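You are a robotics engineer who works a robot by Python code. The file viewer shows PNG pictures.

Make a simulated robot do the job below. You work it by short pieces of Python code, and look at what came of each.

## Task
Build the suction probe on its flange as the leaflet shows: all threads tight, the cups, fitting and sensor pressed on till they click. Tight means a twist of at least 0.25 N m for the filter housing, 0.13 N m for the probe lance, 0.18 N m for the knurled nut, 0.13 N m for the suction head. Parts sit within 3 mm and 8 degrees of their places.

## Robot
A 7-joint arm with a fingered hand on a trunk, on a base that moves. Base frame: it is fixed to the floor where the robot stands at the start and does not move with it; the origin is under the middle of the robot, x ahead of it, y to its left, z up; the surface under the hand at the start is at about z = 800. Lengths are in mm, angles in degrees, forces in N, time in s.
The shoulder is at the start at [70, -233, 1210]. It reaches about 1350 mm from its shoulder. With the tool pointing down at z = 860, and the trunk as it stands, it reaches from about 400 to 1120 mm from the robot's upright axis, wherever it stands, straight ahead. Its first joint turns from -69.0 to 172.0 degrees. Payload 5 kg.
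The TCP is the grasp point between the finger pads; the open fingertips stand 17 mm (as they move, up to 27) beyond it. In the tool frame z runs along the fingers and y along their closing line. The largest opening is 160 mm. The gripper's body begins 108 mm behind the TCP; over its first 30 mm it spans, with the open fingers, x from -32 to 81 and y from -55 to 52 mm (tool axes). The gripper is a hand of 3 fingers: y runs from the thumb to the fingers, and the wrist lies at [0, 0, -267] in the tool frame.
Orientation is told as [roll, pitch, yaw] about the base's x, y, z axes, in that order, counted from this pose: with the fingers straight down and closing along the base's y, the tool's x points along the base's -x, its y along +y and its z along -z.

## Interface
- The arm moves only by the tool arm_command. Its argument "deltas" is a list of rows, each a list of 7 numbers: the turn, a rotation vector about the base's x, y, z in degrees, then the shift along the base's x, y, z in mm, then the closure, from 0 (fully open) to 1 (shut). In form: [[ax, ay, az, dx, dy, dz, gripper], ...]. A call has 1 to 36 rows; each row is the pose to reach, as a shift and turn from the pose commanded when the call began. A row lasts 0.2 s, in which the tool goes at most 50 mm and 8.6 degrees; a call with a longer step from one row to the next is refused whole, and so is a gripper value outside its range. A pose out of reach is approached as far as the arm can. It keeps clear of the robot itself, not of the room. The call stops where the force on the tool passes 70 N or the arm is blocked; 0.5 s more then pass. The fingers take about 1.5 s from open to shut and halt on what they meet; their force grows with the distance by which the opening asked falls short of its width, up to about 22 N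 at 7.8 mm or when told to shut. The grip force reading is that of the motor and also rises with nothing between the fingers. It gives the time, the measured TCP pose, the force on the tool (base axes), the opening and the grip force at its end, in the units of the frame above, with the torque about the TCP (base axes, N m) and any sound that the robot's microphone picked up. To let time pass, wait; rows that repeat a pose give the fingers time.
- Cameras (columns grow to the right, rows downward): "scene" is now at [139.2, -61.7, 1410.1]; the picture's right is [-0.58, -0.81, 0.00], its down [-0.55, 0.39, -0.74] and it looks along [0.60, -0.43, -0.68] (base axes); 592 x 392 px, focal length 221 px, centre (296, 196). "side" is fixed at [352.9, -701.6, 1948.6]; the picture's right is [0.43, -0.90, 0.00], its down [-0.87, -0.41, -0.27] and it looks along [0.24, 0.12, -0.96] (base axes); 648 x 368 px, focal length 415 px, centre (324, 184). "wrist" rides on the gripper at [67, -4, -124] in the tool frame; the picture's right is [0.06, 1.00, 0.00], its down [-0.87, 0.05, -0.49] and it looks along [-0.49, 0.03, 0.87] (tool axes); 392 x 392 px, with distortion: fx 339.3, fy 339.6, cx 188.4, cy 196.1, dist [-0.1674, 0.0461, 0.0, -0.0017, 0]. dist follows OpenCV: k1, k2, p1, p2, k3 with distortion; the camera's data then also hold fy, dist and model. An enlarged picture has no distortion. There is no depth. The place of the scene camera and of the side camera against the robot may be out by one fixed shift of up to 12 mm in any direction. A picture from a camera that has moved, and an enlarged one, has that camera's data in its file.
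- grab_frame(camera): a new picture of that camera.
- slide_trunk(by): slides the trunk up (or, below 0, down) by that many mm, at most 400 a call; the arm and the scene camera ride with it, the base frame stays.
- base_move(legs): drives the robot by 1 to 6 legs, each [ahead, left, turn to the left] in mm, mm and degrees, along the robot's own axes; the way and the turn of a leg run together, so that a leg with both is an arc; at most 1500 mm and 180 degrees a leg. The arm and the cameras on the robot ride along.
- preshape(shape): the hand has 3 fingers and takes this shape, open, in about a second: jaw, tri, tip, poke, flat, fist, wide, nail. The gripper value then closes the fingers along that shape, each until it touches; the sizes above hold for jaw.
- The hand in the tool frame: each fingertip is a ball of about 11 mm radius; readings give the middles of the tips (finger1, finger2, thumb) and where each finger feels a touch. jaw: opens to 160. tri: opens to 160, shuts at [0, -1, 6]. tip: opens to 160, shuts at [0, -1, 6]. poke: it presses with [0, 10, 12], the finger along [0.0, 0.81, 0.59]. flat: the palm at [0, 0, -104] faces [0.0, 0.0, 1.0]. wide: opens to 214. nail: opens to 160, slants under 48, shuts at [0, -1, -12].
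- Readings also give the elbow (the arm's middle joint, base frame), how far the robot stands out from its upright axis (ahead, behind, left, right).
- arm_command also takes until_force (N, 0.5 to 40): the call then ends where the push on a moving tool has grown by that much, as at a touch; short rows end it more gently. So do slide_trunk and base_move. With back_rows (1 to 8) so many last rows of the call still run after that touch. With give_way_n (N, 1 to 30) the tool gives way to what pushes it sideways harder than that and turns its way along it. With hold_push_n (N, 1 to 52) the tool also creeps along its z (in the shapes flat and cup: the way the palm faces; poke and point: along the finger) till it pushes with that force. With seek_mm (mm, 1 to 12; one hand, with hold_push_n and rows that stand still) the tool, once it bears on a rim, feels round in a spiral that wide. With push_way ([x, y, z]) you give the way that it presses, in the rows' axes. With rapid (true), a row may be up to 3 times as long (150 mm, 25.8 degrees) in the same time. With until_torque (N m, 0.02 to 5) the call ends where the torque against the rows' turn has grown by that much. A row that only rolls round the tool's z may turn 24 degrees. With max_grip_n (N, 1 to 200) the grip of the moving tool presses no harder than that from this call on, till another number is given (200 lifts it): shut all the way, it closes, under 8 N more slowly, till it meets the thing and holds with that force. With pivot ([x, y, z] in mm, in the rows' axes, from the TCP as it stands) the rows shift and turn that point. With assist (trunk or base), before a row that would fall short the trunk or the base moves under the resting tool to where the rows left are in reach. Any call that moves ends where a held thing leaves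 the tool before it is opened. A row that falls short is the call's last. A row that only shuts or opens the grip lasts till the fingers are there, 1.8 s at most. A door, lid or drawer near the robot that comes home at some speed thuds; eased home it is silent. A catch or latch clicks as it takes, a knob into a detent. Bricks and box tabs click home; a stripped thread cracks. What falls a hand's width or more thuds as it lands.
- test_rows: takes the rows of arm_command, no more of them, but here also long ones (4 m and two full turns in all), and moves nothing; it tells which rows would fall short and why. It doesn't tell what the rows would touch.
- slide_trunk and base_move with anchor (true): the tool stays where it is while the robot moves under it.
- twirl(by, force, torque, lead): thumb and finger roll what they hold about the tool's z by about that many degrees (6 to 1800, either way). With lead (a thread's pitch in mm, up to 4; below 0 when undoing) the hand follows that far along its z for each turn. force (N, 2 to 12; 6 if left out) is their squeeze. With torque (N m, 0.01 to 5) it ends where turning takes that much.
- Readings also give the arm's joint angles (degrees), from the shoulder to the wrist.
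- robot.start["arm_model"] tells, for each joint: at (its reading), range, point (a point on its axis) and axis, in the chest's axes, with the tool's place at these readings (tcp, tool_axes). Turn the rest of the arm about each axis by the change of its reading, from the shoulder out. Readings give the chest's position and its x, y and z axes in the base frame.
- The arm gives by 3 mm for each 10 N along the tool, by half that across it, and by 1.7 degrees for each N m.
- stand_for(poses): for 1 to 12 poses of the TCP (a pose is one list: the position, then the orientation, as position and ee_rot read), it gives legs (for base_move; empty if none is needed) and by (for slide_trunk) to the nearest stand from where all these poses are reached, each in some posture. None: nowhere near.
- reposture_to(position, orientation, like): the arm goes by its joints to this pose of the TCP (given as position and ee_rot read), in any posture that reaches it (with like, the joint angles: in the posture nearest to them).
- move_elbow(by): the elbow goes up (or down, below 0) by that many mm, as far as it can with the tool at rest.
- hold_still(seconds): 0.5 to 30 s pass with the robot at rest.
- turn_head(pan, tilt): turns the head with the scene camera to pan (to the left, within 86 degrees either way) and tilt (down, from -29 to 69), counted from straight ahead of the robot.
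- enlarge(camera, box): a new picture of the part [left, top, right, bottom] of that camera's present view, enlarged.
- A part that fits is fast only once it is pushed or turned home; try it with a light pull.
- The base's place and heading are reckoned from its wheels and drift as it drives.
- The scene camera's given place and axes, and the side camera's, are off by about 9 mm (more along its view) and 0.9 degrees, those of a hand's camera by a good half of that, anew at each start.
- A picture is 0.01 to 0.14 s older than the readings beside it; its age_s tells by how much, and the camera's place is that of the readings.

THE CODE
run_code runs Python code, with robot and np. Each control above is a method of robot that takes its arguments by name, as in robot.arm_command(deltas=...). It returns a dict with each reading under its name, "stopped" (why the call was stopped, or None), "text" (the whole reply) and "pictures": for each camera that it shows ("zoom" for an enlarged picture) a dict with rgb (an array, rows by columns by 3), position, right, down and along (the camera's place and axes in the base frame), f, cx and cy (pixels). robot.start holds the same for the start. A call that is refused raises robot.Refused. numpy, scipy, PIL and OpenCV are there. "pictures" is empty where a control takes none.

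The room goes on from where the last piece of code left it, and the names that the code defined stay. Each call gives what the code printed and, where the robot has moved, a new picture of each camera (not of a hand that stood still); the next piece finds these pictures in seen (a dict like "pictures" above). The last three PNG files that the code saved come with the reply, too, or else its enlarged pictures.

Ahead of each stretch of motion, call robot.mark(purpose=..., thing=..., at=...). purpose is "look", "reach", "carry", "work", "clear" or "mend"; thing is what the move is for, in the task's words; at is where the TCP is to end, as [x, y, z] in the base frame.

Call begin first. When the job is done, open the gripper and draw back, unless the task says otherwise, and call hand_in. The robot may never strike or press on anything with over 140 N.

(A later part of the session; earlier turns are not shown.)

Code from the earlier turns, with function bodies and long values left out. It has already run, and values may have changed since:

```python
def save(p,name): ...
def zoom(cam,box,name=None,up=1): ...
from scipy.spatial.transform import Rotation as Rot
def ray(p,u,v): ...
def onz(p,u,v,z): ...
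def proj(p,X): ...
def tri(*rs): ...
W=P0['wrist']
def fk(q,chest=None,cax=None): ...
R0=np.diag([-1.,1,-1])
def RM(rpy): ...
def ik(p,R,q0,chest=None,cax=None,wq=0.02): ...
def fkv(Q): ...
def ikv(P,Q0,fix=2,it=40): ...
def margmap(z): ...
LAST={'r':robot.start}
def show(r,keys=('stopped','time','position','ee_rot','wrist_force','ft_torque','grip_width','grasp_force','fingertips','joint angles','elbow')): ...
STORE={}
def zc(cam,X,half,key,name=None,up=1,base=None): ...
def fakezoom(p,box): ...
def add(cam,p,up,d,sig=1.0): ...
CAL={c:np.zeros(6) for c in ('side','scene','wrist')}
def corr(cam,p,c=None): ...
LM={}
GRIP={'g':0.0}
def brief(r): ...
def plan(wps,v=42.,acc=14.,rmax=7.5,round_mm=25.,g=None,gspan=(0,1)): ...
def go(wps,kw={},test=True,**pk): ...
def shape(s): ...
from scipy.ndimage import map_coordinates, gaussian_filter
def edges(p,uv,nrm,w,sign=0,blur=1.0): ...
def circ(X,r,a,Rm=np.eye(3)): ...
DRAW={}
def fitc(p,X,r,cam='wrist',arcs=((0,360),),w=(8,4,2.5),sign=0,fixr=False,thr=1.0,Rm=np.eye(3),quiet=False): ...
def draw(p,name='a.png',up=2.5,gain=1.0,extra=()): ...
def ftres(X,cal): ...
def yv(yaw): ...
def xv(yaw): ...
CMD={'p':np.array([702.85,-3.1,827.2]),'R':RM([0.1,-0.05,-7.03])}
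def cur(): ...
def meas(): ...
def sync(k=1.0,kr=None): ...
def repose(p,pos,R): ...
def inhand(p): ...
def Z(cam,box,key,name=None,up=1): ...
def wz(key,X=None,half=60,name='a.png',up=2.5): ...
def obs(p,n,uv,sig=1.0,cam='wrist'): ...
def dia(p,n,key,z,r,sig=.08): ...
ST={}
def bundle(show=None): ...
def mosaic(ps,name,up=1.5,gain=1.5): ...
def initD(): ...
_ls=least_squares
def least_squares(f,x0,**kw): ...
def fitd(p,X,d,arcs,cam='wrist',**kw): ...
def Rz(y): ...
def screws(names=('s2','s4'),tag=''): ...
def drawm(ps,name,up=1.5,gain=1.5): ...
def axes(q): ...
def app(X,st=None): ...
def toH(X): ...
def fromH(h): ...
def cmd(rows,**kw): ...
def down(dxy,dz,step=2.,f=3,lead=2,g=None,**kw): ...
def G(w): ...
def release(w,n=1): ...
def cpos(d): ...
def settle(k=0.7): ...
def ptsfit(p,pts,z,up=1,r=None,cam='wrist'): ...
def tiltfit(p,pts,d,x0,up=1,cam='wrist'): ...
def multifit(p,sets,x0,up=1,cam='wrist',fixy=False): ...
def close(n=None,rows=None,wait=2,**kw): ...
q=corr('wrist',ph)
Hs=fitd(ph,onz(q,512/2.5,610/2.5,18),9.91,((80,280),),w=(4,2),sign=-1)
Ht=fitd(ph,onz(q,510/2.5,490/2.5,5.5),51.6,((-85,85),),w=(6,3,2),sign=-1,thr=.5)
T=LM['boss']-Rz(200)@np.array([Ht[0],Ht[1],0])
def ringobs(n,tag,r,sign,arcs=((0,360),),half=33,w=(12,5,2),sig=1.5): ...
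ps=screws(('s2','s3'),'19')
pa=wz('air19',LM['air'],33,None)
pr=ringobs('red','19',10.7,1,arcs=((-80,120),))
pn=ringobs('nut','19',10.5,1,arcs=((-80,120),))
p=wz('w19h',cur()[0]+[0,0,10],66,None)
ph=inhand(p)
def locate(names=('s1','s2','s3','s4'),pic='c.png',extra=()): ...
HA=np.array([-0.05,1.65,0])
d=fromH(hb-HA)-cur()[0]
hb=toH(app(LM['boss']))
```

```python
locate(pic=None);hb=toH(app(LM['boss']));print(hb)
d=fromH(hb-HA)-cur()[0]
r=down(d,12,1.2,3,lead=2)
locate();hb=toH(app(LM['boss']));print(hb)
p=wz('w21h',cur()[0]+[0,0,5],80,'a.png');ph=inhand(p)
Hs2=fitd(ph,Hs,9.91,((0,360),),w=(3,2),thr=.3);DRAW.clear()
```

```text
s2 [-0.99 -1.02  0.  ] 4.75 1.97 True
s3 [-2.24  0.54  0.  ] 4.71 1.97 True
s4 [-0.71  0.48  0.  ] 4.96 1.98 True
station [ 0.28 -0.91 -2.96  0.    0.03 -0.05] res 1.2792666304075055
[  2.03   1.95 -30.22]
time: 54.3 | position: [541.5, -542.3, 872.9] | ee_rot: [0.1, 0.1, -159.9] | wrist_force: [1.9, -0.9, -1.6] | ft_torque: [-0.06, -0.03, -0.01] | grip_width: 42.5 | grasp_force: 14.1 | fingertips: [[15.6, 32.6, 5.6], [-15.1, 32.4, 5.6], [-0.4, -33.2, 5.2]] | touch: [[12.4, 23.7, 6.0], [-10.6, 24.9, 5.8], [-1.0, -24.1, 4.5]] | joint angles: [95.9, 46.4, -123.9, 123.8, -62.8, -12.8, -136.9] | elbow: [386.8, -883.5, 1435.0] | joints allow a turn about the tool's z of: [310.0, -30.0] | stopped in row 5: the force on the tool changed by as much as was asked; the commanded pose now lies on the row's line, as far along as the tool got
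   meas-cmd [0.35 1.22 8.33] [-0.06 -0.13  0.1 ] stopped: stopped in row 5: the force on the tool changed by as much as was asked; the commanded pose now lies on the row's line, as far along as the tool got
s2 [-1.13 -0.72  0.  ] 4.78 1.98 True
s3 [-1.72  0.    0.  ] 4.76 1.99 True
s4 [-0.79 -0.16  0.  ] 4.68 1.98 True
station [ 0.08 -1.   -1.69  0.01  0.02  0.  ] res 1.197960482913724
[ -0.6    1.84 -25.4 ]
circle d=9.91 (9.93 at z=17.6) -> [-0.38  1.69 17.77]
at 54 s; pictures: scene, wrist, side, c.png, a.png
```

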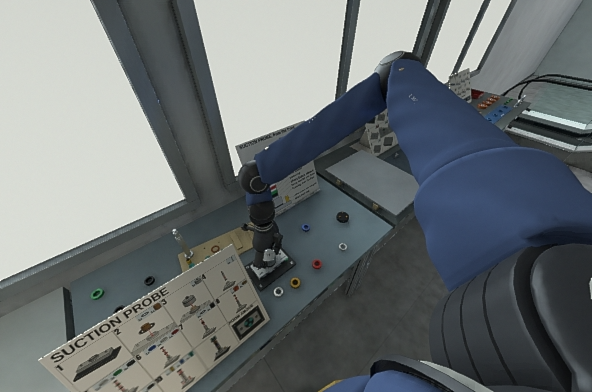

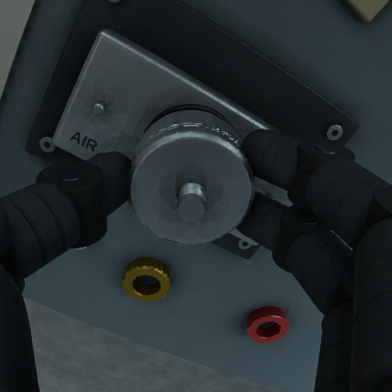

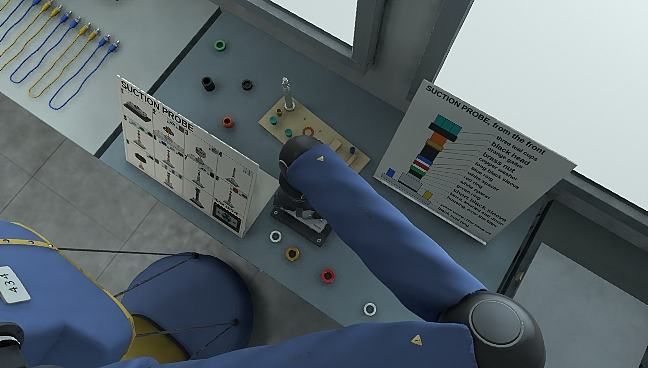

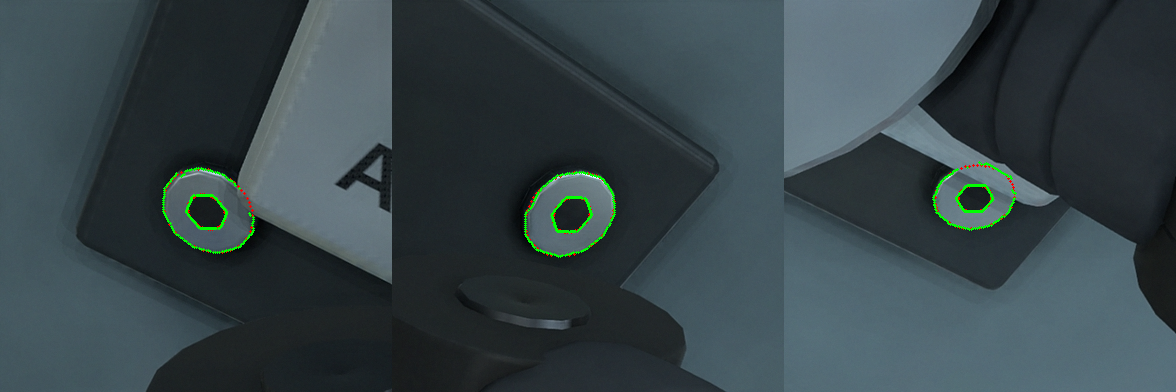

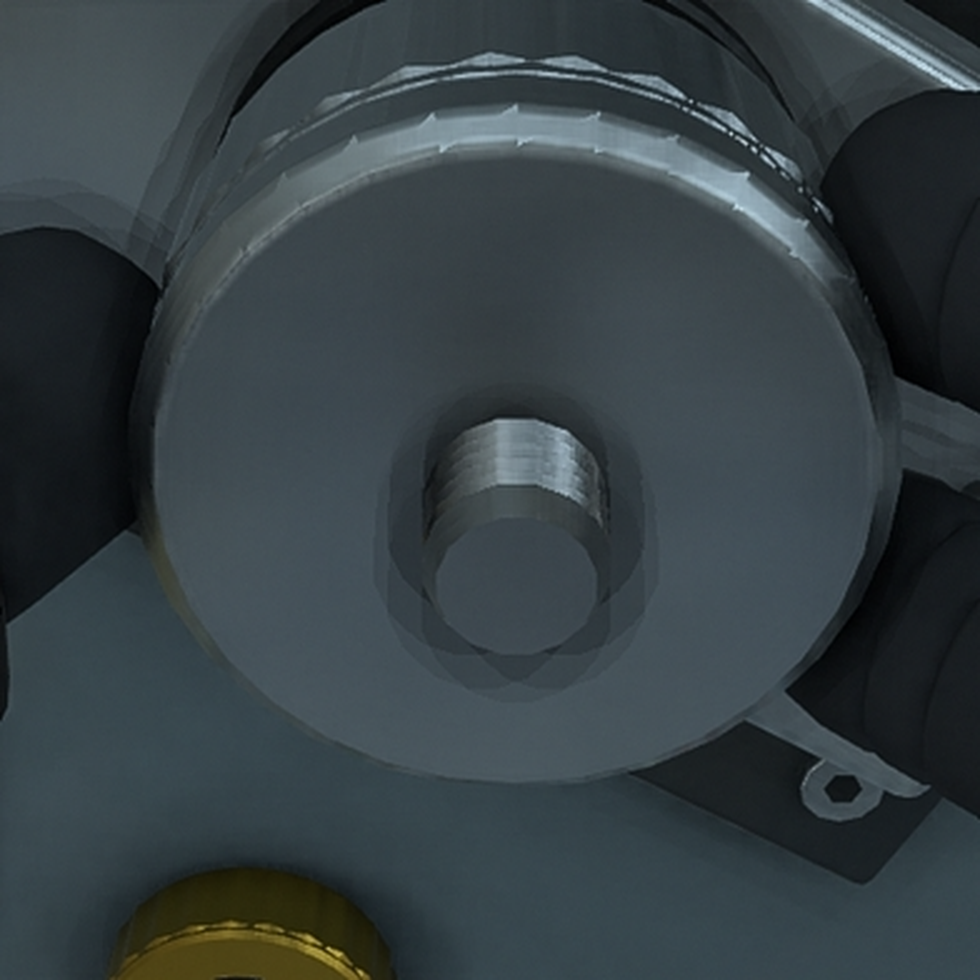

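```python
def turn(deg,axisH,step=8.,tq=None,push=None,dz=0.,g=None,ramp=True,**kw):
    """turn the hand by deg about the upright line through axisH (hand frame)"""
    n=int(np.ceil(abs(deg)/step))+(1 if ramp else 0);g=GRIP['g'] if g is None else g
    w=np.ones(n)
    if ramp and n>2: w[0]=w[-1]=.5
    an=np.cumsum(w)/w.sum()*deg;pv=fromH([axisH[0],axisH[1],0])-cur()[0];pv[2]=0
    rows=[[0,0,float(a),0,0,float(dz*a/deg),g] for a in an]
    if tq: kw['until_torque']=tq
    if push: kw['hold_push_n']=push
    p0,Rc=cur();ax=p0+pv
    r=robot.arm_command(deltas=np.round(rows,4).tolist(),pivot=np.round(pv,3).tolist(),**kw);GRIP['g']=g;brief(r)
    p,R=meas();a=deg
    if r['stopped']:
        a=np.degrees(Rot.from_matrix(R@(Rz(deg)@Rc).T).as_rotvec())[2]+deg
        if deg<0 and a>20: a-=360
        if deg<0 and a<deg-20: a+=360
    CMD['R']=Rz(a)@Rc;CMD['p']=ax-Rz(a)@pv;CMD['p'][2]=p[2] if (push or r['stopped']) else p0[2]+dz
    print('   turned',round(a,1),'meas-cmd',p-CMD['p'],np.degrees(Rot.from_matrix(R@CMD['R'].T).as_rotvec()))
    return r
robot.mark(purpose='work',thing='filter housing',at=[544,-545,871])
HA=np.array([-0.3,1.7,0])
try: r=turn(-290,HA,step=12,tq=0.2,push=3)
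except robot.Refused as e: print('refused',e)
```

```text
time: 59.9 | position: [541.5, -544.3, 871.9] | ee_rot: [0.2, -0.1, -90.1] | wrist_force: [2.8, -2.1, 0.7] | ft_torque: [0.01, 0.0, 0.02] | grip_width: 42.8 | grasp_force: 14.1 | fingertips: [[15.6, 32.6, 5.6], [-15.0, 31.5, 5.9], [-0.1, -32.7, 3.0]] | touch: [[12.8, 23.1, 5.9], [-10.4, 25.2, 6.3], [-1.9, -24.4, 4.5]] | joint angles: [77.7, 51.3, -99.1, 122.8, -78.4, -17.2, 150.5] | elbow: [346.9, -906.5, 1326.3] | joints allow a turn about the tool's z of: [20.0, -320.0]
   turned -290 meas-cmd [1.19 1.01 0.  ] [-0.1 -0.2 -0.1]
at 60 s; pictures: scene, wrist, side
```

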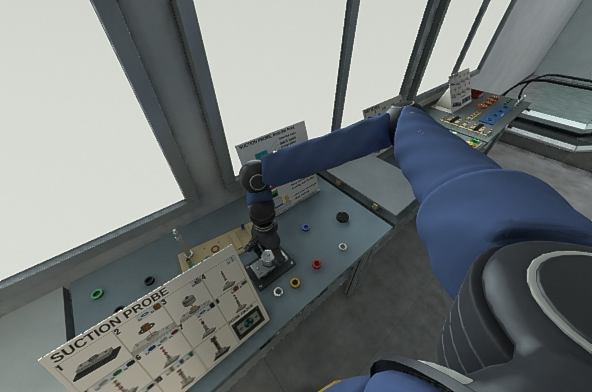

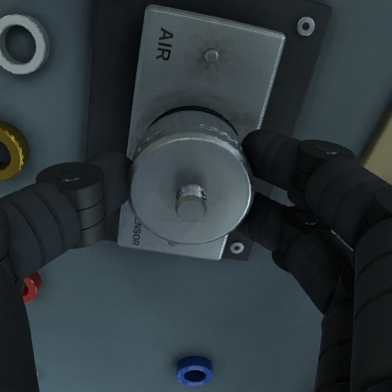

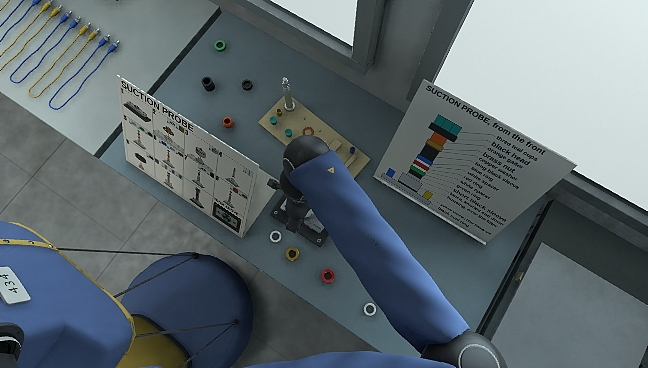

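```python
def studh(guess=None,pic='a.png'):
    locate(pic='c.png');hb=toH(app(LM['boss']))
    p=wz('_st',cur()[0]+[0,0,17],40,None);ph=inhand(p)
    h=fitd(ph,Hs if guess is None else guess,9.91,((0,360),),w=(8,4,2),thr=.3);draw(ph,pic,2,1.5)
    print('boss',hb,'stud',h,'stud over boss %.2f'%(h[2]-hb[2]));return hb,h
hb,h=studh()
```

```text
s1 [-1.88 -0.67  0.  ] 4.59 1.99 False
s3 [-2.83 -0.2   0.  ] 4.75 2.0 True
s4 [-0.14  0.7   0.  ] 3.52 2.41 False
station [ 2.44 -0.06 -0.35  0.    0.07 -0.01] res 0.3018464907239225
circle d=9.91 (9.92 at z=17.6) -> [ 0.13  1.65 17.69]
boss [ -0.44   1.04 -23.7 ] stud [ 0.13  1.65 17.69] stud over boss 41.39
at 60 s; pictures: c.png, a.png
```

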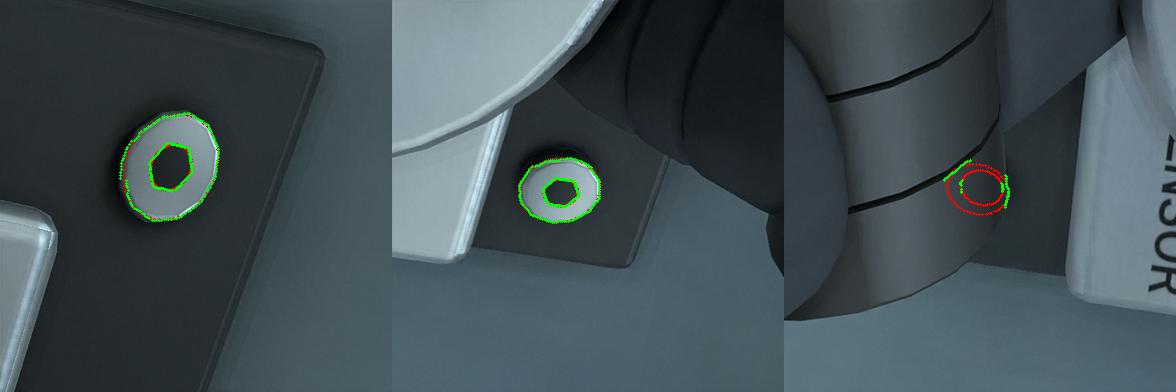

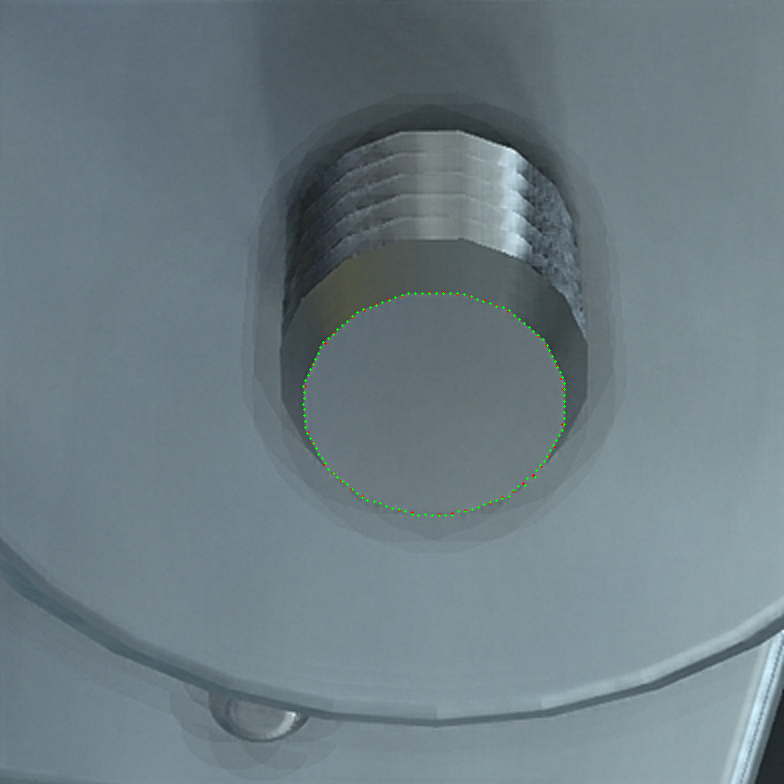

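```python
import re
def locate(names=('s1','s2','s3','s4'),pic='c.png',extra=(),quiet=False):
    st=round(LAST['r']['time'],1);got=[];ps=[]
    for n in names:
        u,v=proj(corr('wrist',repose(W,*cur())),LM[n])[0]
        if not(10<u<382 and 10<v<382): continue
        p=wz('_'+n,LM[n],33,None)
        try:
            X,r0,uv=fitc(p,LM[n],4.75,w=(30,12,4),sign=-1,quiet=True);X,r_,uv=fitc(p,X,1.95,w=(7,3),sign=1,quiet=True)
        except Exception as e: continue
        ok=abs(r_-1.99)<.1 and abs(r0-4.75)<.35 and np.linalg.norm(X-LM[n])<5
        if not quiet: print(n,X-LM[n],round(r0,2),round(r_,2),ok)
        ps.append(p)
        if ok: got.append((p,n,uv))
    got+=list(extra)
    f=lambda x:np.r_[np.ravel([(proj(corr('wrist',p,CAL['wrist']+x),LM[n])[0]-uv)/1.5 for p,n,uv in got]),x/np.array([1.2,1.2,1.2,.1,.1,.1])]
    s=_ls(f,np.zeros(6));ST[st]=s.x;print('station',s.x,[g[1] for g in got],'res',np.abs(s.fun[:-6]).max() if got else None)
    if pic and ps: drawm(ps,pic,1.0)
    else: DRAW.clear()
    return got
def yaw():
    R=CMD['R']@R0.T;y=np.degrees(np.arctan2(R[1,0],R[0,0]));return y if y>-120 else y+360
r=cmd(release(55))
r=turn(210-yaw(),HA,step=22)
hb,h=studh()
```

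```text
time: 61.0 | position: [541.8, -543.4, 869.6] | ee_rot: [0.2, -0.1, -89.8] | wrist_force: [0.3, 0.0, -0.3] | mean force: [0.51, -1.12, 0.84] | ft_torque: [0.03, -0.01, 0.0] | grip_width: 54.6 | grasp_force: 0.1 | fingertips: [[15.3, 37.1, 6.0], [-15.4, 39.3, 7.0], [-0.2, -39.3, 5.3]] | joint angles: [77.6, 51.2, -99.2, 122.7, -78.3, -17.2, 150.3] | elbow: [347.8, -905.7, 1328.3] | joints allow a turn about the tool's z of: [20.0, -320.0]
   meas-cmd [ 1.49  1.91 -2.3 ] [-0.1 -0.2  0.2] stopped: None
time: 64.7 | position: [542.0, -541.5, 871.1] | ee_rot: [0.0, 0.1, -149.9] | wrist_force: [-0.7, -0.6, -0.1] | ft_torque: [0.01, 0.01, -0.03] | grip_width: 54.6 | grasp_force: 0.1 | fingertips: [[15.3, 38.5, 5.9], [-15.4, 39.3, 7.0], [-0.2, -39.3, 5.3]] | joint angles: [95.0, 46.9, -122.3, 123.8, -64.0, -12.9, -147.1] | elbow: [384.4, -884.0, 1421.7] | joints allow a turn about the tool's z of: [320.0, -20.0]
   turned 300.0 meas-cmd [ 1.1   2.19 -0.8 ] [ 0.05 -0.09  0.1 ]
s2 [-1.82 -1.24  0.  ] 4.8 2.0 True
s3 [1.2  1.48 0.  ] 4.33 1.86 False
s4 [-1.93 -1.68  0.  ] 4.73 2.0 True
station [-0.22 -1.86 -0.5   0.05 -0.01  0.  ] ['s2', 's4'] res 0.11241130407965254
circle d=9.91 (10.31 at z=17.6) -> [-2.37  1.75 21.75]
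boss [ -0.29   2.59 -22.89] stud [-2.37  1.75 21.75] stud over boss 44.64
at 65 s; pictures: scene, wrist, side, c.png, a.png
```

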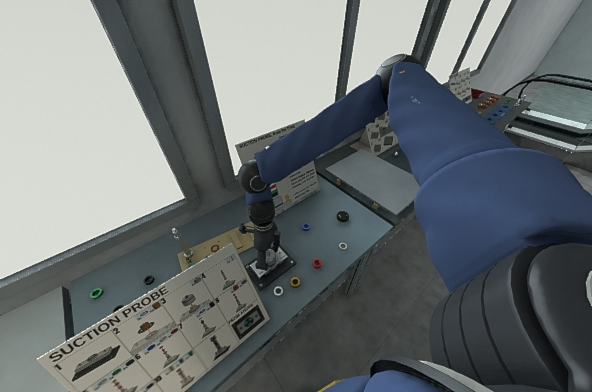

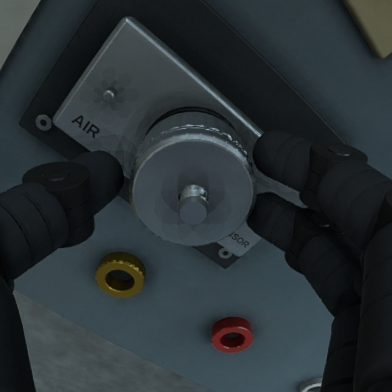

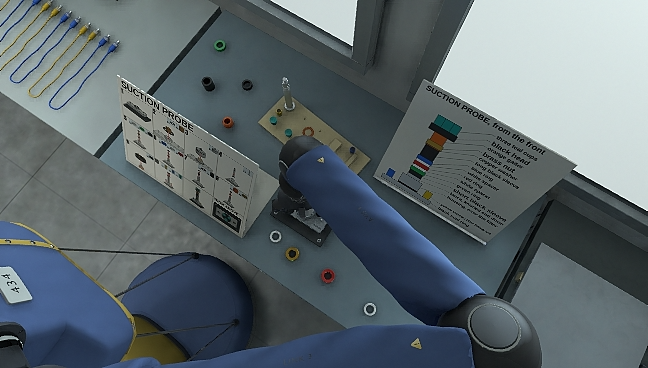

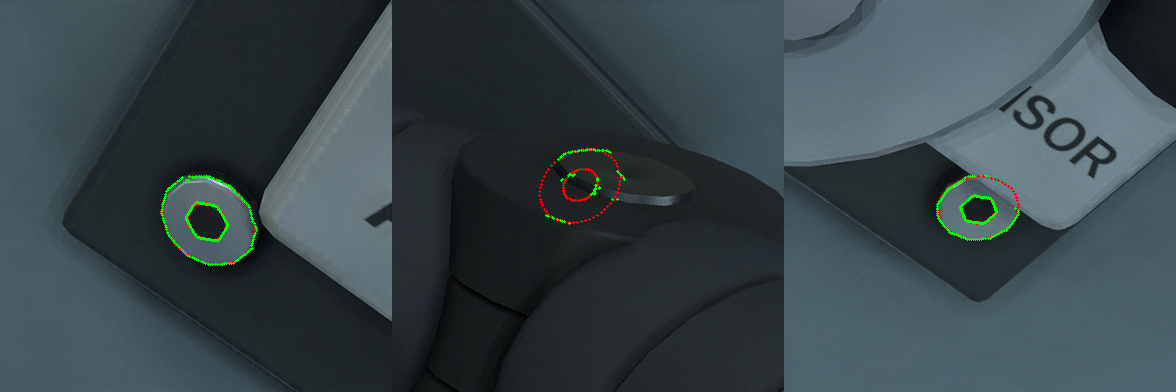

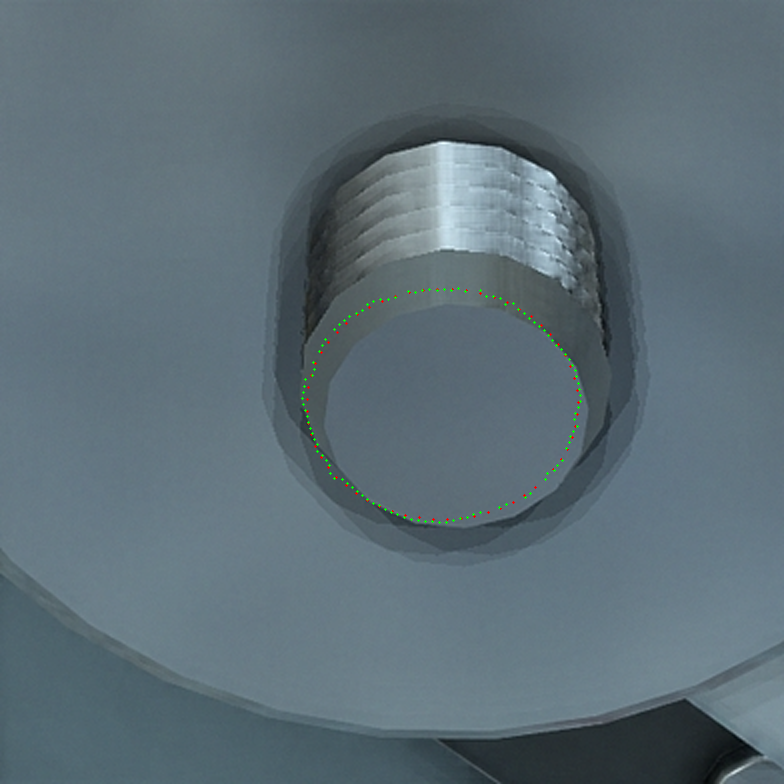

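```python
def regrip(axis_now,HA,n):
    d=fromH([axis_now[0]-HA[0],axis_now[1]-HA[1],0])-cur()[0]
    return close(n,[[0,0,0,d[0],d[1],0,GRIP['g']]],wait=2)
HA=np.array([-0.05,1.65,0])
r=regrip(hb,HA,9)
r=turn(-295,HA,step=14,tq=0.12,push=2.5)
hb,h=studh()
```

```text
time: 66.2 | position: [542.6, -543.4, 869.4] | ee_rot: [0.0, 0.0, -150.1] | wrist_force: [0.3, 1.0, 0.7] | mean force: [0.32, -0.02, 0.09] | ft_torque: [0.02, 0.0, 0.0] | grip_width: 44.4 | grasp_force: 9.0 | fingertips: [[14.6, 31.5, 5.8], [-14.6, 32.1, 5.5], [-0.1, -33.1, 3.4]] | touch: [[11.9, 24.1, 5.6], [-9.9, 24.9, 5.9], [-0.6, -24.2, 3.8]] | joint angles: [94.9, 47.0, -122.2, 123.8, -64.0, -12.9, -147.0] | elbow: [388.1, -886.3, 1425.6] | joints allow a turn about the tool's z of: [320.0, -20.0]
   meas-cmd [ 1.03  0.98 -2.5 ] [-0.  -0.  -0.1] stopped: None
time: 71.2 | position: [541.1, -544.9, 867.7] | ee_rot: [0.2, 0.1, -85.0] | wrist_force: [2.0, -0.5, 1.9] | ft_torque: [0.03, -0.04, 0.01] | grip_width: 44.3 | grasp_force: 8.9 | fingertips: [[14.6, 31.5, 5.8], [-14.6, 32.1, 5.5], [-0.1, -33.1, 3.4]] | touch: [[12.4, 23.9, 5.8], [-10.5, 24.8, 6.3], [-1.0, -23.4, 4.1]] | joint angles: [76.7, 51.6, -97.7, 122.9, -79.0, -17.1, 145.2] | elbow: [341.2, -906.0, 1315.6] | joints allow a turn about the tool's z of: [20.0, -320.0]
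   turned -295 meas-cmd [0.3  1.08 0.  ] [ 0.12 -0.19 -0.  ]
s1 [-1.08 -1.86  0.  ] 4.56 1.97 True
s3 [-2.87 -0.38  0.  ] 4.71 1.99 True
numpy/_core/fromnumeric.py:3860: RuntimeWarning: Mean of empty slice.
  return _methods._mean(a, axis=axis, dtype=dtype,
numpy/_core/_methods.py:144: RuntimeWarning: invalid value encountered in scalar divide
  ret = ret.dtype.type(ret / rcount)
s4 [-3.1   2.39  0.  ] 5.18 1.95 False
station [ 1.23 -0.78 -1.66 -0.11  0.19 -0.34] ['s1', 's3'] res 2.5350649538597736
circle d=9.91 (10.27 at z=17.6) -> [-2.25  1.56 21.37]
boss [  0.1    1.69 -20.42] stud [-2.25  1.56 21.37] stud over boss 41.79
at 71 s; pictures: scene, wrist, side, c.png, a.png
```

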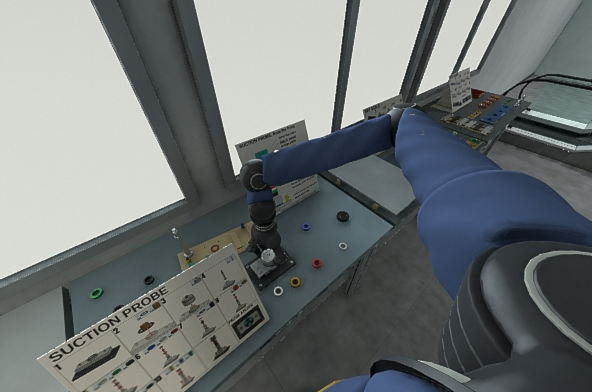

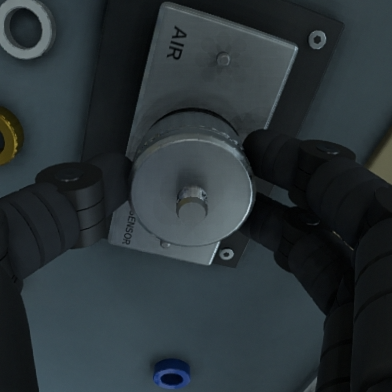

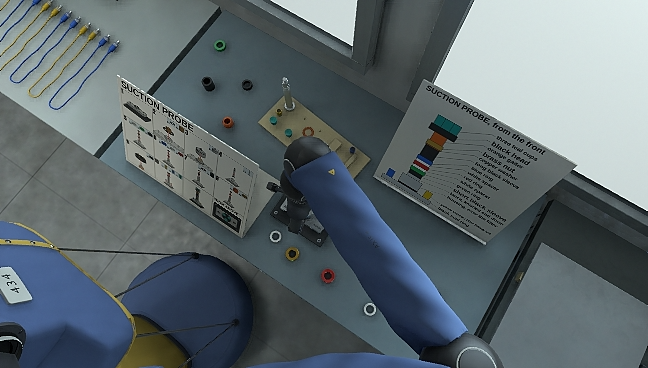

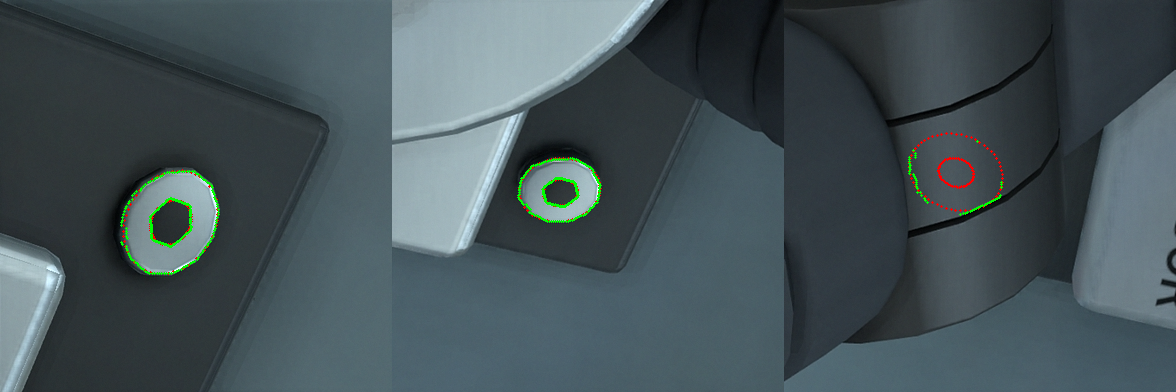

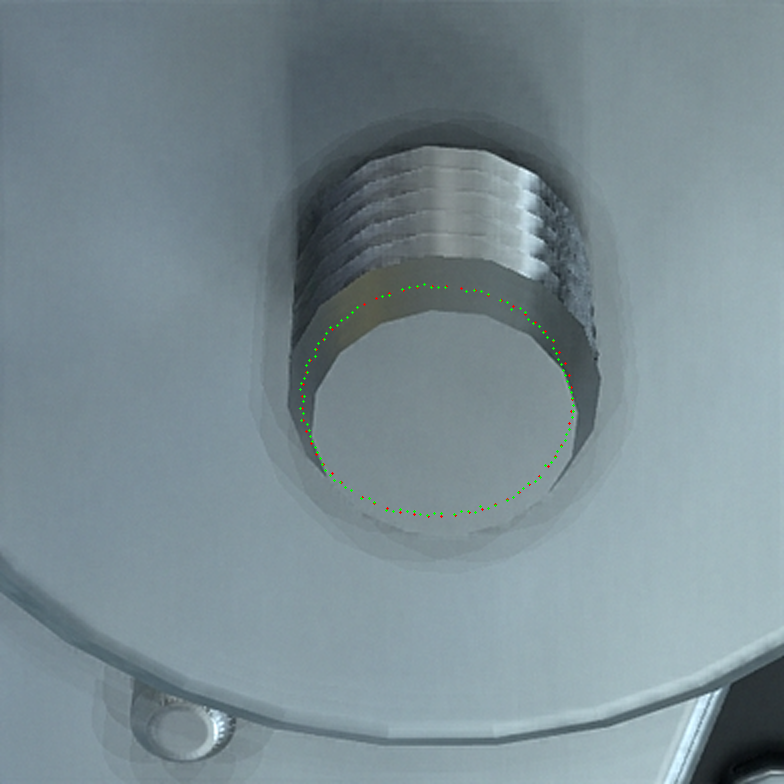

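```python
import warnings;warnings.filterwarnings('ignore')
def search(p,X,r,arcs=((0,360),),span=3.,zspan=0.,sign=0,cam='wrist',cap=3.):
    """coarse search of a level circle of radius r near X"""
    q=corr(cam,p);im=gaussian_filter(p['rgb'].astype(float),(1.3,1.3,0));gy,gx=np.gradient(im,axis=(0,1))
    a=np.radians(np.concatenate([np.arange(s,e,6.) for s,e in arcs]));best=(-1,None);o=q['position'];X=np.array(X,float)
    for dz in (np.arange(-zspan,zspan+.01,1.) if zspan else [0]):
        Xz=o+(X-o)*(X[2]+dz-o[2])/(X[2]-o[2]);uv=proj(q,circ(Xz,r,a));tg=proj(q,circ(Xz,r,a+.01))-uv;n=proj(q,circ(Xz,r+.1,a))-uv
        nn=np.c_[tg[:,1],-tg[:,0]];nn*=np.sign((nn*n).sum(1))[:,None];nn/=np.linalg.norm(nn,axis=1)[:,None]
        c=proj(q,Xz)[0];s=np.linalg.norm(proj(q,Xz+[1,0,0])[0]-c)+np.linalg.norm(proj(q,Xz+[0,1,0])[0]-c);m=int(span*s/2)+1
        du,dv=np.meshgrid(np.arange(-m,m+1),np.arange(-m,m+1));H,Wd=im.shape[:2]
        U=np.clip(np.round(uv[:,0,None]+du.ravel()-.5).astype(int),0,Wd-1);V=np.clip(np.round(uv[:,1,None]+dv.ravel()-.5).astype(int),0,H-1)
        g=gx[V,U]*nn[:,0,None,None]+gy[V,U]*nn[:,1,None,None]
        sc=np.linalg.norm(g,axis=2) if sign==0 else np.maximum(sign*g.sum(2)/1.732,0)
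        sc=(sc/(sc+cap)).mean(0);k=sc.argmax()
        if sc[k]>best[0]: best=(sc[k],onz(q,c[0]+du.ravel()[k],c[1]+dv.ravel()[k],Xz[2]))
    return best[1]
def findd(p,X,d,arcs=((0,360),),span=3.,zspan=3.,sign=0,**kw):
    X=search(p,X,d/2,arcs,span,zspan,sign);return fitd(p,X,d,arcs,w=(3,2),sign=sign,thr=kw.get('thr',.3))
def studh(pic='a.png'):
    locate(pic=None,quiet=True);hb=toH(app(LM['boss']))
    p=wz('_st',cur()[0]+[0,0,17],40,None);ph=inhand(p)
    h=findd(ph,[0,1.6,18],9.91,span=2.5,zspan=3);draw(ph,pic,2,1.5)
    print('boss',hb,'stud',h,'stud over boss %.2f'%(h[2]-hb[2]));return hb,h
r=cmd(release(55))
r=turn(210-yaw(),HA,step=22)
hb,h=studh()
r=regrip((hb+h)/2,HA,9)
r=turn(-295,HA,step=14,tq=0.12,push=2.5)
hb,h=studh('b.png')
```

```text
time: 72.5 | position: [541.8, -543.9, 867.6] | ee_rot: [0.2, 0.0, -84.8] | wrist_force: [0.3, 0.2, 0.0] | mean force: [1.02, -0.22, 1.02] | ft_torque: [-0.01, 0.03, -0.02] | grip_width: 54.6 | grasp_force: 0.0 | fingertips: [[15.1, 39.2, 5.9], [-15.1, 38.2, 6.0], [-0.1, -39.3, 4.7]] | joint angles: [76.7, 51.5, -97.8, 122.8, -79.0, -17.1, 145.0] | elbow: [345.1, -906.5, 1315.2] | joints allow a turn about the tool's z of: [20.0, -320.0]
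   meas-cmd [ 1.    2.08 -0.1 ] [ 0.02 -0.2   0.2 ] stopped: None
time: 76.0 | position: [542.1, -542.1, 867.2] | ee_rot: [-0.2, -0.1, -149.9] | wrist_force: [0.4, 0.1, -0.4] | ft_torque: [0.02, -0.03, 0.05] | grip_width: 53.7 | grasp_force: 0.1 | fingertips: [[15.1, 39.2, 5.9], [-15.1, 38.2, 6.0], [-0.1, -39.3, 4.7]] | joint angles: [93.2, 47.4, -120.2, 123.6, -65.2, -13.4, -147.4] | elbow: [381.3, -888.3, 1413.5] | joints allow a turn about the tool's z of: [320.0, -20.0]
   turned 295.0 meas-cmd [ 0.53  2.28 -0.5 ] [0.12 0.19 0.1 ]
station [-1.67 -1.68 -1.12  0.04 -0.05  0.01] ['s2'] res 0.185038707527004
circle d=9.91 (10.00 at z=20.0) -> [ 0.13  3.18 20.97]
boss [ -0.02   3.21 -19.32] stud [ 0.13  3.18 20.97] stud over boss 40.29
time: 77.4 | position: [542.7, -542.0, 867.1] | ee_rot: [-0.1, 0.1, -150.1] | wrist_force: [0.2, 1.0, -0.5] | mean force: [-0.39, 0.9, 0.27] | ft_torque: [0.0, -0.02, -0.02] | grip_width: 42.8 | grasp_force: 8.8 | fingertips: [[14.6, 32.7, 6.1], [-15.1, 31.7, 6.0], [0.4, -32.0, 4.4]] | touch: [[10.5, 25.0, 5.9], [-11.8, 25.2, 6.2], [-0.7, -22.3, 5.4]] | joint angles: [93.2, 47.5, -120.1, 123.5, -65.2, -13.3, -147.4] | elbow: [381.7, -890.3, 1411.2] | joints allow a turn about the tool's z of: [320.0, -20.0]
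   meas-cmd [ 0.45  3.77 -0.6 ] [ 0.14 -0.04 -0.1 ] stopped: None
time: 82.5 | position: [542.0, -544.3, 864.4] | ee_rot: [-0.1, 0.1, -85.0] | wrist_force: [0.1, 0.2, 1.5] | ft_torque: [0.01, -0.09, 0.05] | grip_width: 42.6 | grasp_force: 8.8 | fingertips: [[15.1, 32.6, 6.2], [-15.1, 31.7, 6.0], [0.4, -32.0, 4.4]] | touch: [[10.3, 25.3, 5.8], [-10.3, 24.9, 6.3], [0.3, -22.9, 4.8]] | joint angles: [75.3, 51.5, -96.1, 122.4, -79.9, -17.2, 144.9] | elbow: [342.0, -905.2, 1311.8] | joints allow a turn about the tool's z of: [30.0, -320.0]
   turned -295 meas-cmd [0.52 3.07 0.  ] [0.09 0.11 0.  ]
station [ 1.15  0.61  1.8   0.1  -0.04 -0.68] ['s3', 's4'] res 6.998033699247382
circle d=9.91 (10.01 at z=20.0) -> [ 0.12  2.13 20.99]
boss [ -3.76   1.78 -14.54] stud [ 0.12  2.13 20.99] stud over boss 35.53
at 82 s; pictures: scene, wrist, side, a.png, b.png
```

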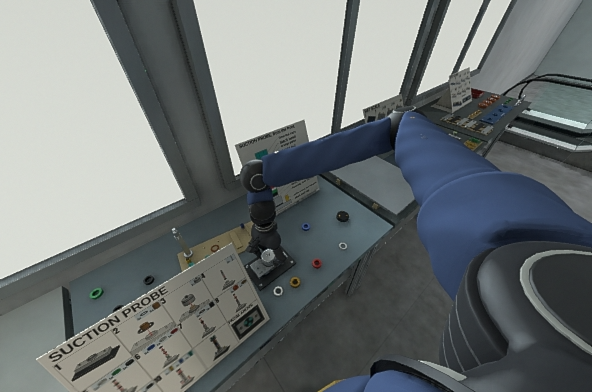

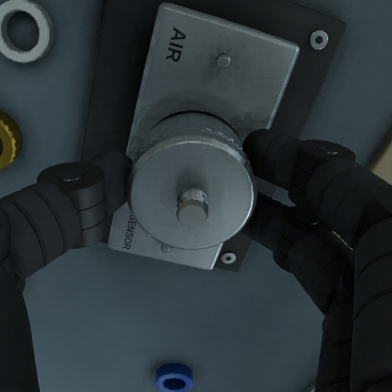

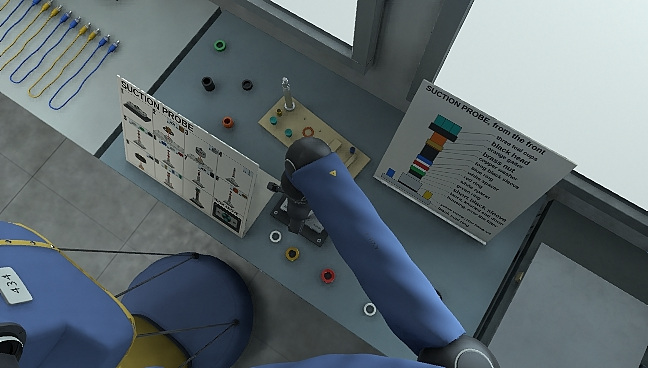

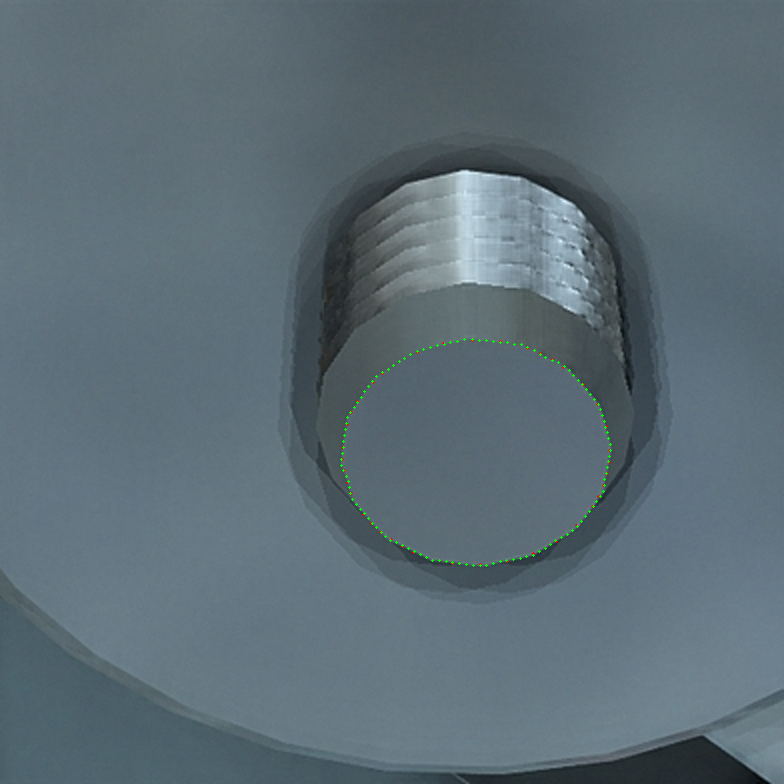

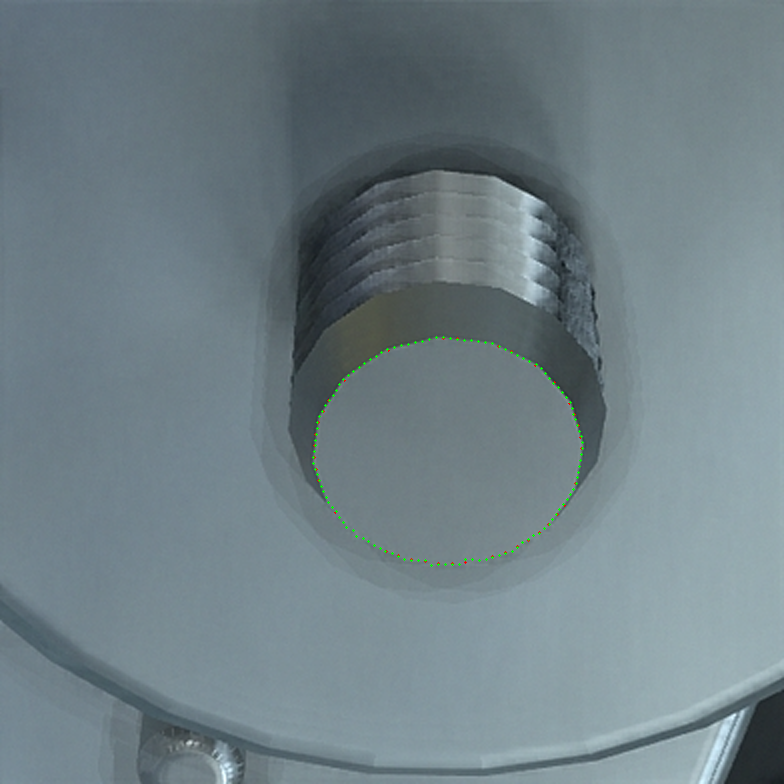

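```python
def locate(names=('s1','s2','s3','s4'),pic=None,extra=(),quiet=True):
    st=round(LAST['r']['time'],1);got=[];ps=[]
    for n in names:
        u,v=proj(corr('wrist',repose(W,*cur())),LM[n])[0]
        if not(10<u<382 and 10<v<382): continue
        p=wz('_'+n,LM[n],33,None)
        try:
            X=search(p,LM[n],2.0,span=4.,sign=1,cap=6.);X,r_,uv=fitc(p,X,1.99,w=(4,3),sign=1,quiet=True,thr=3)
        except Exception as e: continue
        q=corr('wrist',p);g=p['rgb'].astype(float).mean(2);a=np.radians(np.arange(0,360,20.))
        def lum(rr): u_=proj(q,circ(X,rr,a));return map_coordinates(g,[u_[:,1]-.5,u_[:,0]-.5],order=1,mode='nearest')
        ok=abs(r_-1.99)<.1 and np.percentile(lum(3.0),15)>1.35*np.percentile(lum(1.0),85)
        if not quiet: print(n,X-LM[n],round(r_,2),ok)
        ps.append(p)
        if ok: got.append((p,n,uv))
    got+=list(extra)
    f=lambda x:np.r_[np.ravel([(proj(corr('wrist',p,CAL['wrist']+x),LM[n])[0]-uv)/1.5 for p,n,uv in got]),x/np.array([1.2,1.2,1.2,.1,.1,.1])]
    s=_ls(f,np.zeros(6));ST[st]=s.x;print('station',s.x,[g[1] for g in got],'res',np.abs(s.fun[:-6]).max() if got else None)
    if pic and ps: drawm(ps,pic,1.0)
    else: DRAW.clear()
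    return got
settle();hb,h=studh('b.png')
r=cmd(release(55))
r=turn(205-yaw(),HA,step=22,dz=3)
settle();hb,h=studh()
r=regrip(h,HA,9)
r=turn(-290,HA,step=14,tq=0.12,push=2.5)
hb,h=studh('b.png')
```

```text
settle [-0.25  3.3   0.37] -> [ 541.31 -545.06  864.66]
station [ 0.7  -0.28 -0.87 -0.02  0.05 -0.06] ['s1', 's3'] res 0.4218084665898611
circle d=9.91 (10.01 at z=20.0) -> [ 0.12  2.13 21.  ]
boss [  0.33   1.93 -16.83] stud [ 0.12  2.13 21.  ] stud over boss 37.83
time: 83.6 | position: [540.8, -544.5, 864.7] | ee_rot: [-0.3, 0.1, -84.9] | wrist_force: [0.3, 0.5, 0.3] | mean force: [0.13, 0.43, 0.76] | ft_torque: [0.01, 0.02, -0.02] | grip_width: 53.5 | grasp_force: 0.0 | fingertips: [[14.9, 38.1, 6.5], [-15.7, 37.8, 7.4], [0.0, -39.1, 4.1]] | joint angles: [75.3, 51.4, -96.2, 122.3, -80.0, -17.2, 144.8] | elbow: [340.2, -906.3, 1306.9] | joints allow a turn about the tool's z of: [30.0, -320.0]
   meas-cmd [-0.51  0.56  0.04] [0.07 0.31 0.1 ] stopped: None
time: 87.1 | position: [540.8, -544.6, 866.0] | ee_rot: [0.0, -0.2, -155.1] | wrist_force: [0.2, -0.3, 0.5] | ft_torque: [0.0, -0.02, 0.02] | grip_width: 53.7 | grasp_force: 0.1 | fingertips: [[14.9, 38.1, 6.5], [-15.7, 37.8, 7.4], [0.0, -39.1, 4.1]] | joint angles: [92.0, 48.1, -118.2, 123.5, -66.9, -13.4, -142.6] | elbow: [378.8, -892.9, 1399.2] | joints allow a turn about the tool's z of: [310.0, -30.0]
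   turned 290.0 meas-cmd [-1.41 -1.21 -1.66] [-0.08  0.18 -0.1 ]
settle [-1.28 -0.28 -0.94] -> [ 541.31 -543.59  867.  ]
station [ 0.74  0.06 -0.35 -0.01  0.02  0.03] ['s2', 's4'] res 0.243345037571468
circle d=9.91 (9.92 at z=19.0) -> [-1.02  0.94 19.11]
boss [ -1.9    1.14 -18.88] stud [-1.02  0.94 19.11] stud over boss 38.00
time: 88.4 | position: [542.4, -542.6, 867.0] | ee_rot: [0.0, -0.1, -155.1] | wrist_force: [-0.6, -2.1, -0.1] | mean force: [0.09, -0.92, -0.13] | ft_torque: [-0.03, -0.01, 0.02] | grip_width: 43.4 | grasp_force: 8.8 | fingertips: [[14.7, 33.0, 5.8], [-15.2, 31.3, 7.3], [0.4, -33.3, 5.3]] | touch: [[10.6, 26.3, 6.2], [-12.7, 23.8, 6.1], [1.9, -24.4, 5.1]] | joint angles: [92.0, 47.9, -118.1, 123.4, -66.9, -13.4, -142.5] | elbow: [379.1, -890.3, 1400.7] | joints allow a turn about the tool's z of: [310.0, -30.0]
   meas-cmd [ 0.52 -0.07 -0.  ] [-0.04  0.09 -0.1 ] stopped: None
time: 92.7 | position: [542.0, -545.5, 864.9] | ee_rot: [0.1, -0.1, -26.2] | wrist_force: [-1.5, 2.3, -0.2] | ft_torque: [0.05, 0.0, -0.19] | grip_width: 42.6 | grasp_force: 8.7 | fingertips: [[14.8, 32.4, 6.1], [-15.3, 31.9, 6.3], [-0.3, -33.5, 4.7]] | touch: [[11.9, 23.8, 6.3], [-11.4, 25.2, 6.1], [-2.0, -23.5, 4.4]] | joint angles: [77.4, 51.4, -98.5, 122.6, -78.6, -16.9, 86.3] | elbow: [345.4, -906.1, 1317.5] | joints allow a turn about the tool's z of: [80.0, -260.0] | stopped in row 19: the torque grew by the amount asked; the commanded pose is now the measured one
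   turned -231.2 meas-cmd [0.06 0.01 0.  ] [ 0.05 -0.13  0.  ]
station [ 0.37  0.99 -0.03 -0.02  0.    0.01] ['s2', 's4'] res 0.08342734406566403
circle d=9.91 (10.06 at z=18.0) -> [ 1.    1.27 19.59]
boss [  0.49   1.38 -16.96] stud [ 1.    1.27 19.59] stud over boss 36.55
at 93 s; pictures: scene, wrist, side, a.png, b.png
```

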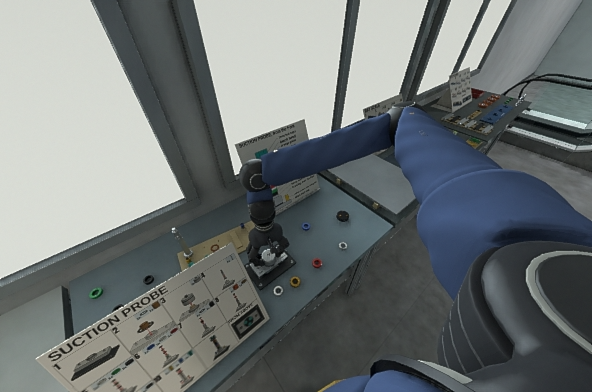

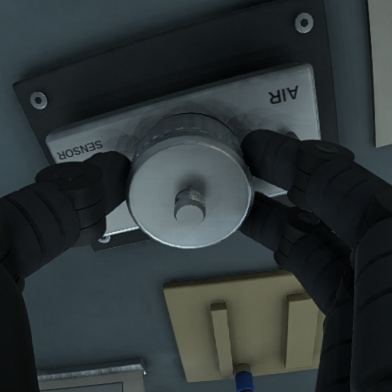

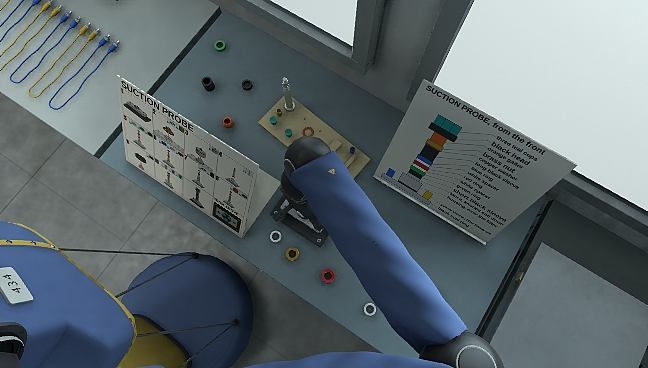

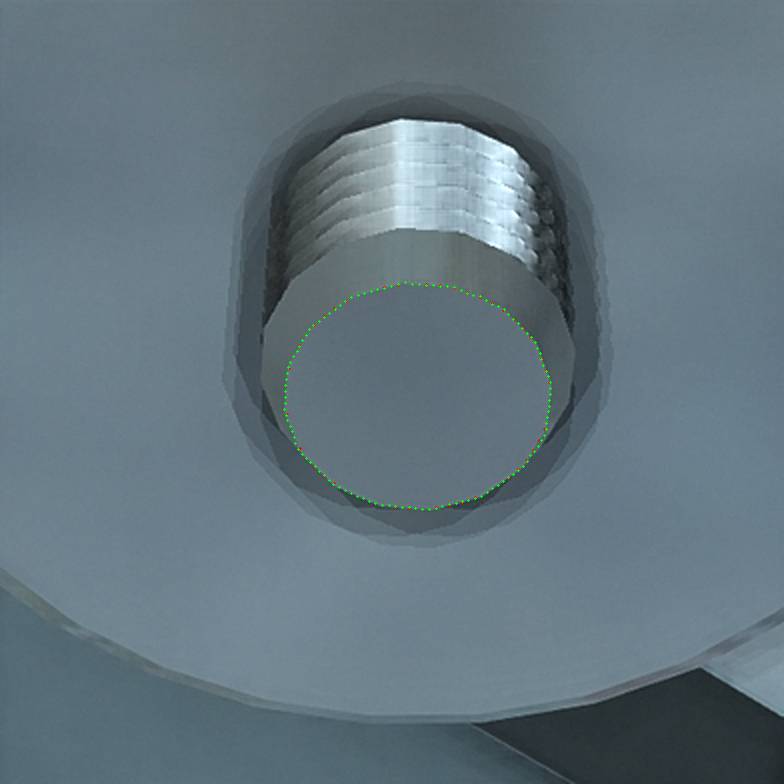

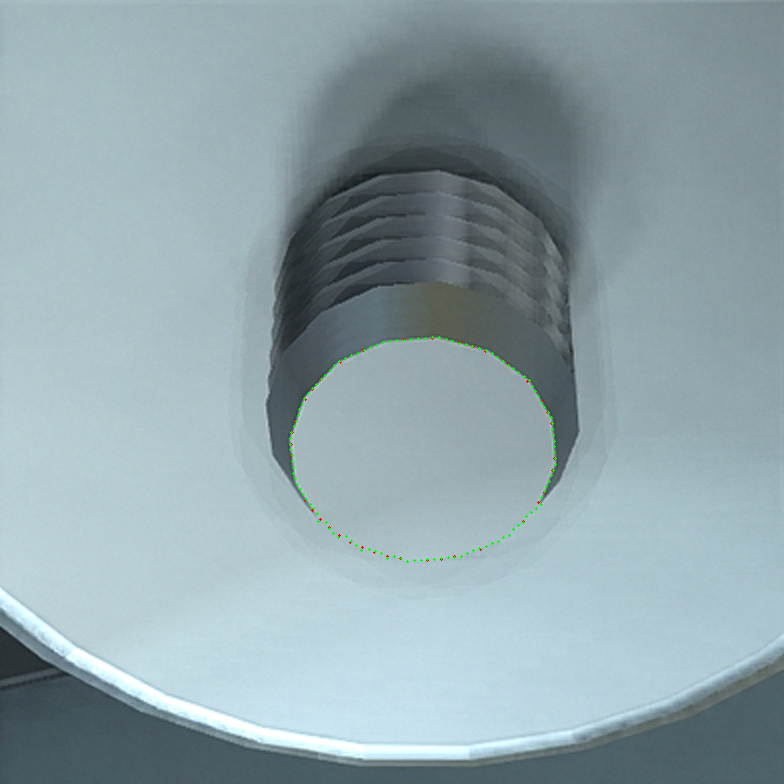

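```python
HA=np.array([0.6,1.4,0])
r=turn(-6,HA,step=2,ramp=False)
print('torque',r['ft_torque'])
zc('scene',[543,-548,850],18,'sc22','b.png',2)
```

```text
time: 93.6 | position: [542.3, -545.8, 864.5] | ee_rot: [0.1, 0.1, -32.0] | wrist_force: [-1.1, -1.3, 1.6] | ft_torque: [0.03, 0.01, 0.18] | grip_width: 43.1 | grasp_force: 9.4 | fingertips: [[15.2, 31.3, 5.6], [-15.3, 31.9, 6.3], [-0.4, -32.5, 5.9]] | touch: [[12.7, 24.1, 5.4], [-10.1, 25.3, 6.4], [-1.5, -24.7, 4.7]] | joint angles: [82.4, 50.8, -105.2, 122.8, -74.7, -15.7, 92.5] | elbow: [350.2, -906.8, 1346.1] | joints allow a turn about the tool's z of: [80.0, -260.0]
   turned -6 meas-cmd [ 0.46 -0.42 -0.4 ] [0.14 0.03 0.2 ]
torque [0.03, 0.01, 0.18]
at 94 s; pictures: scene, wrist, side, b.png
```

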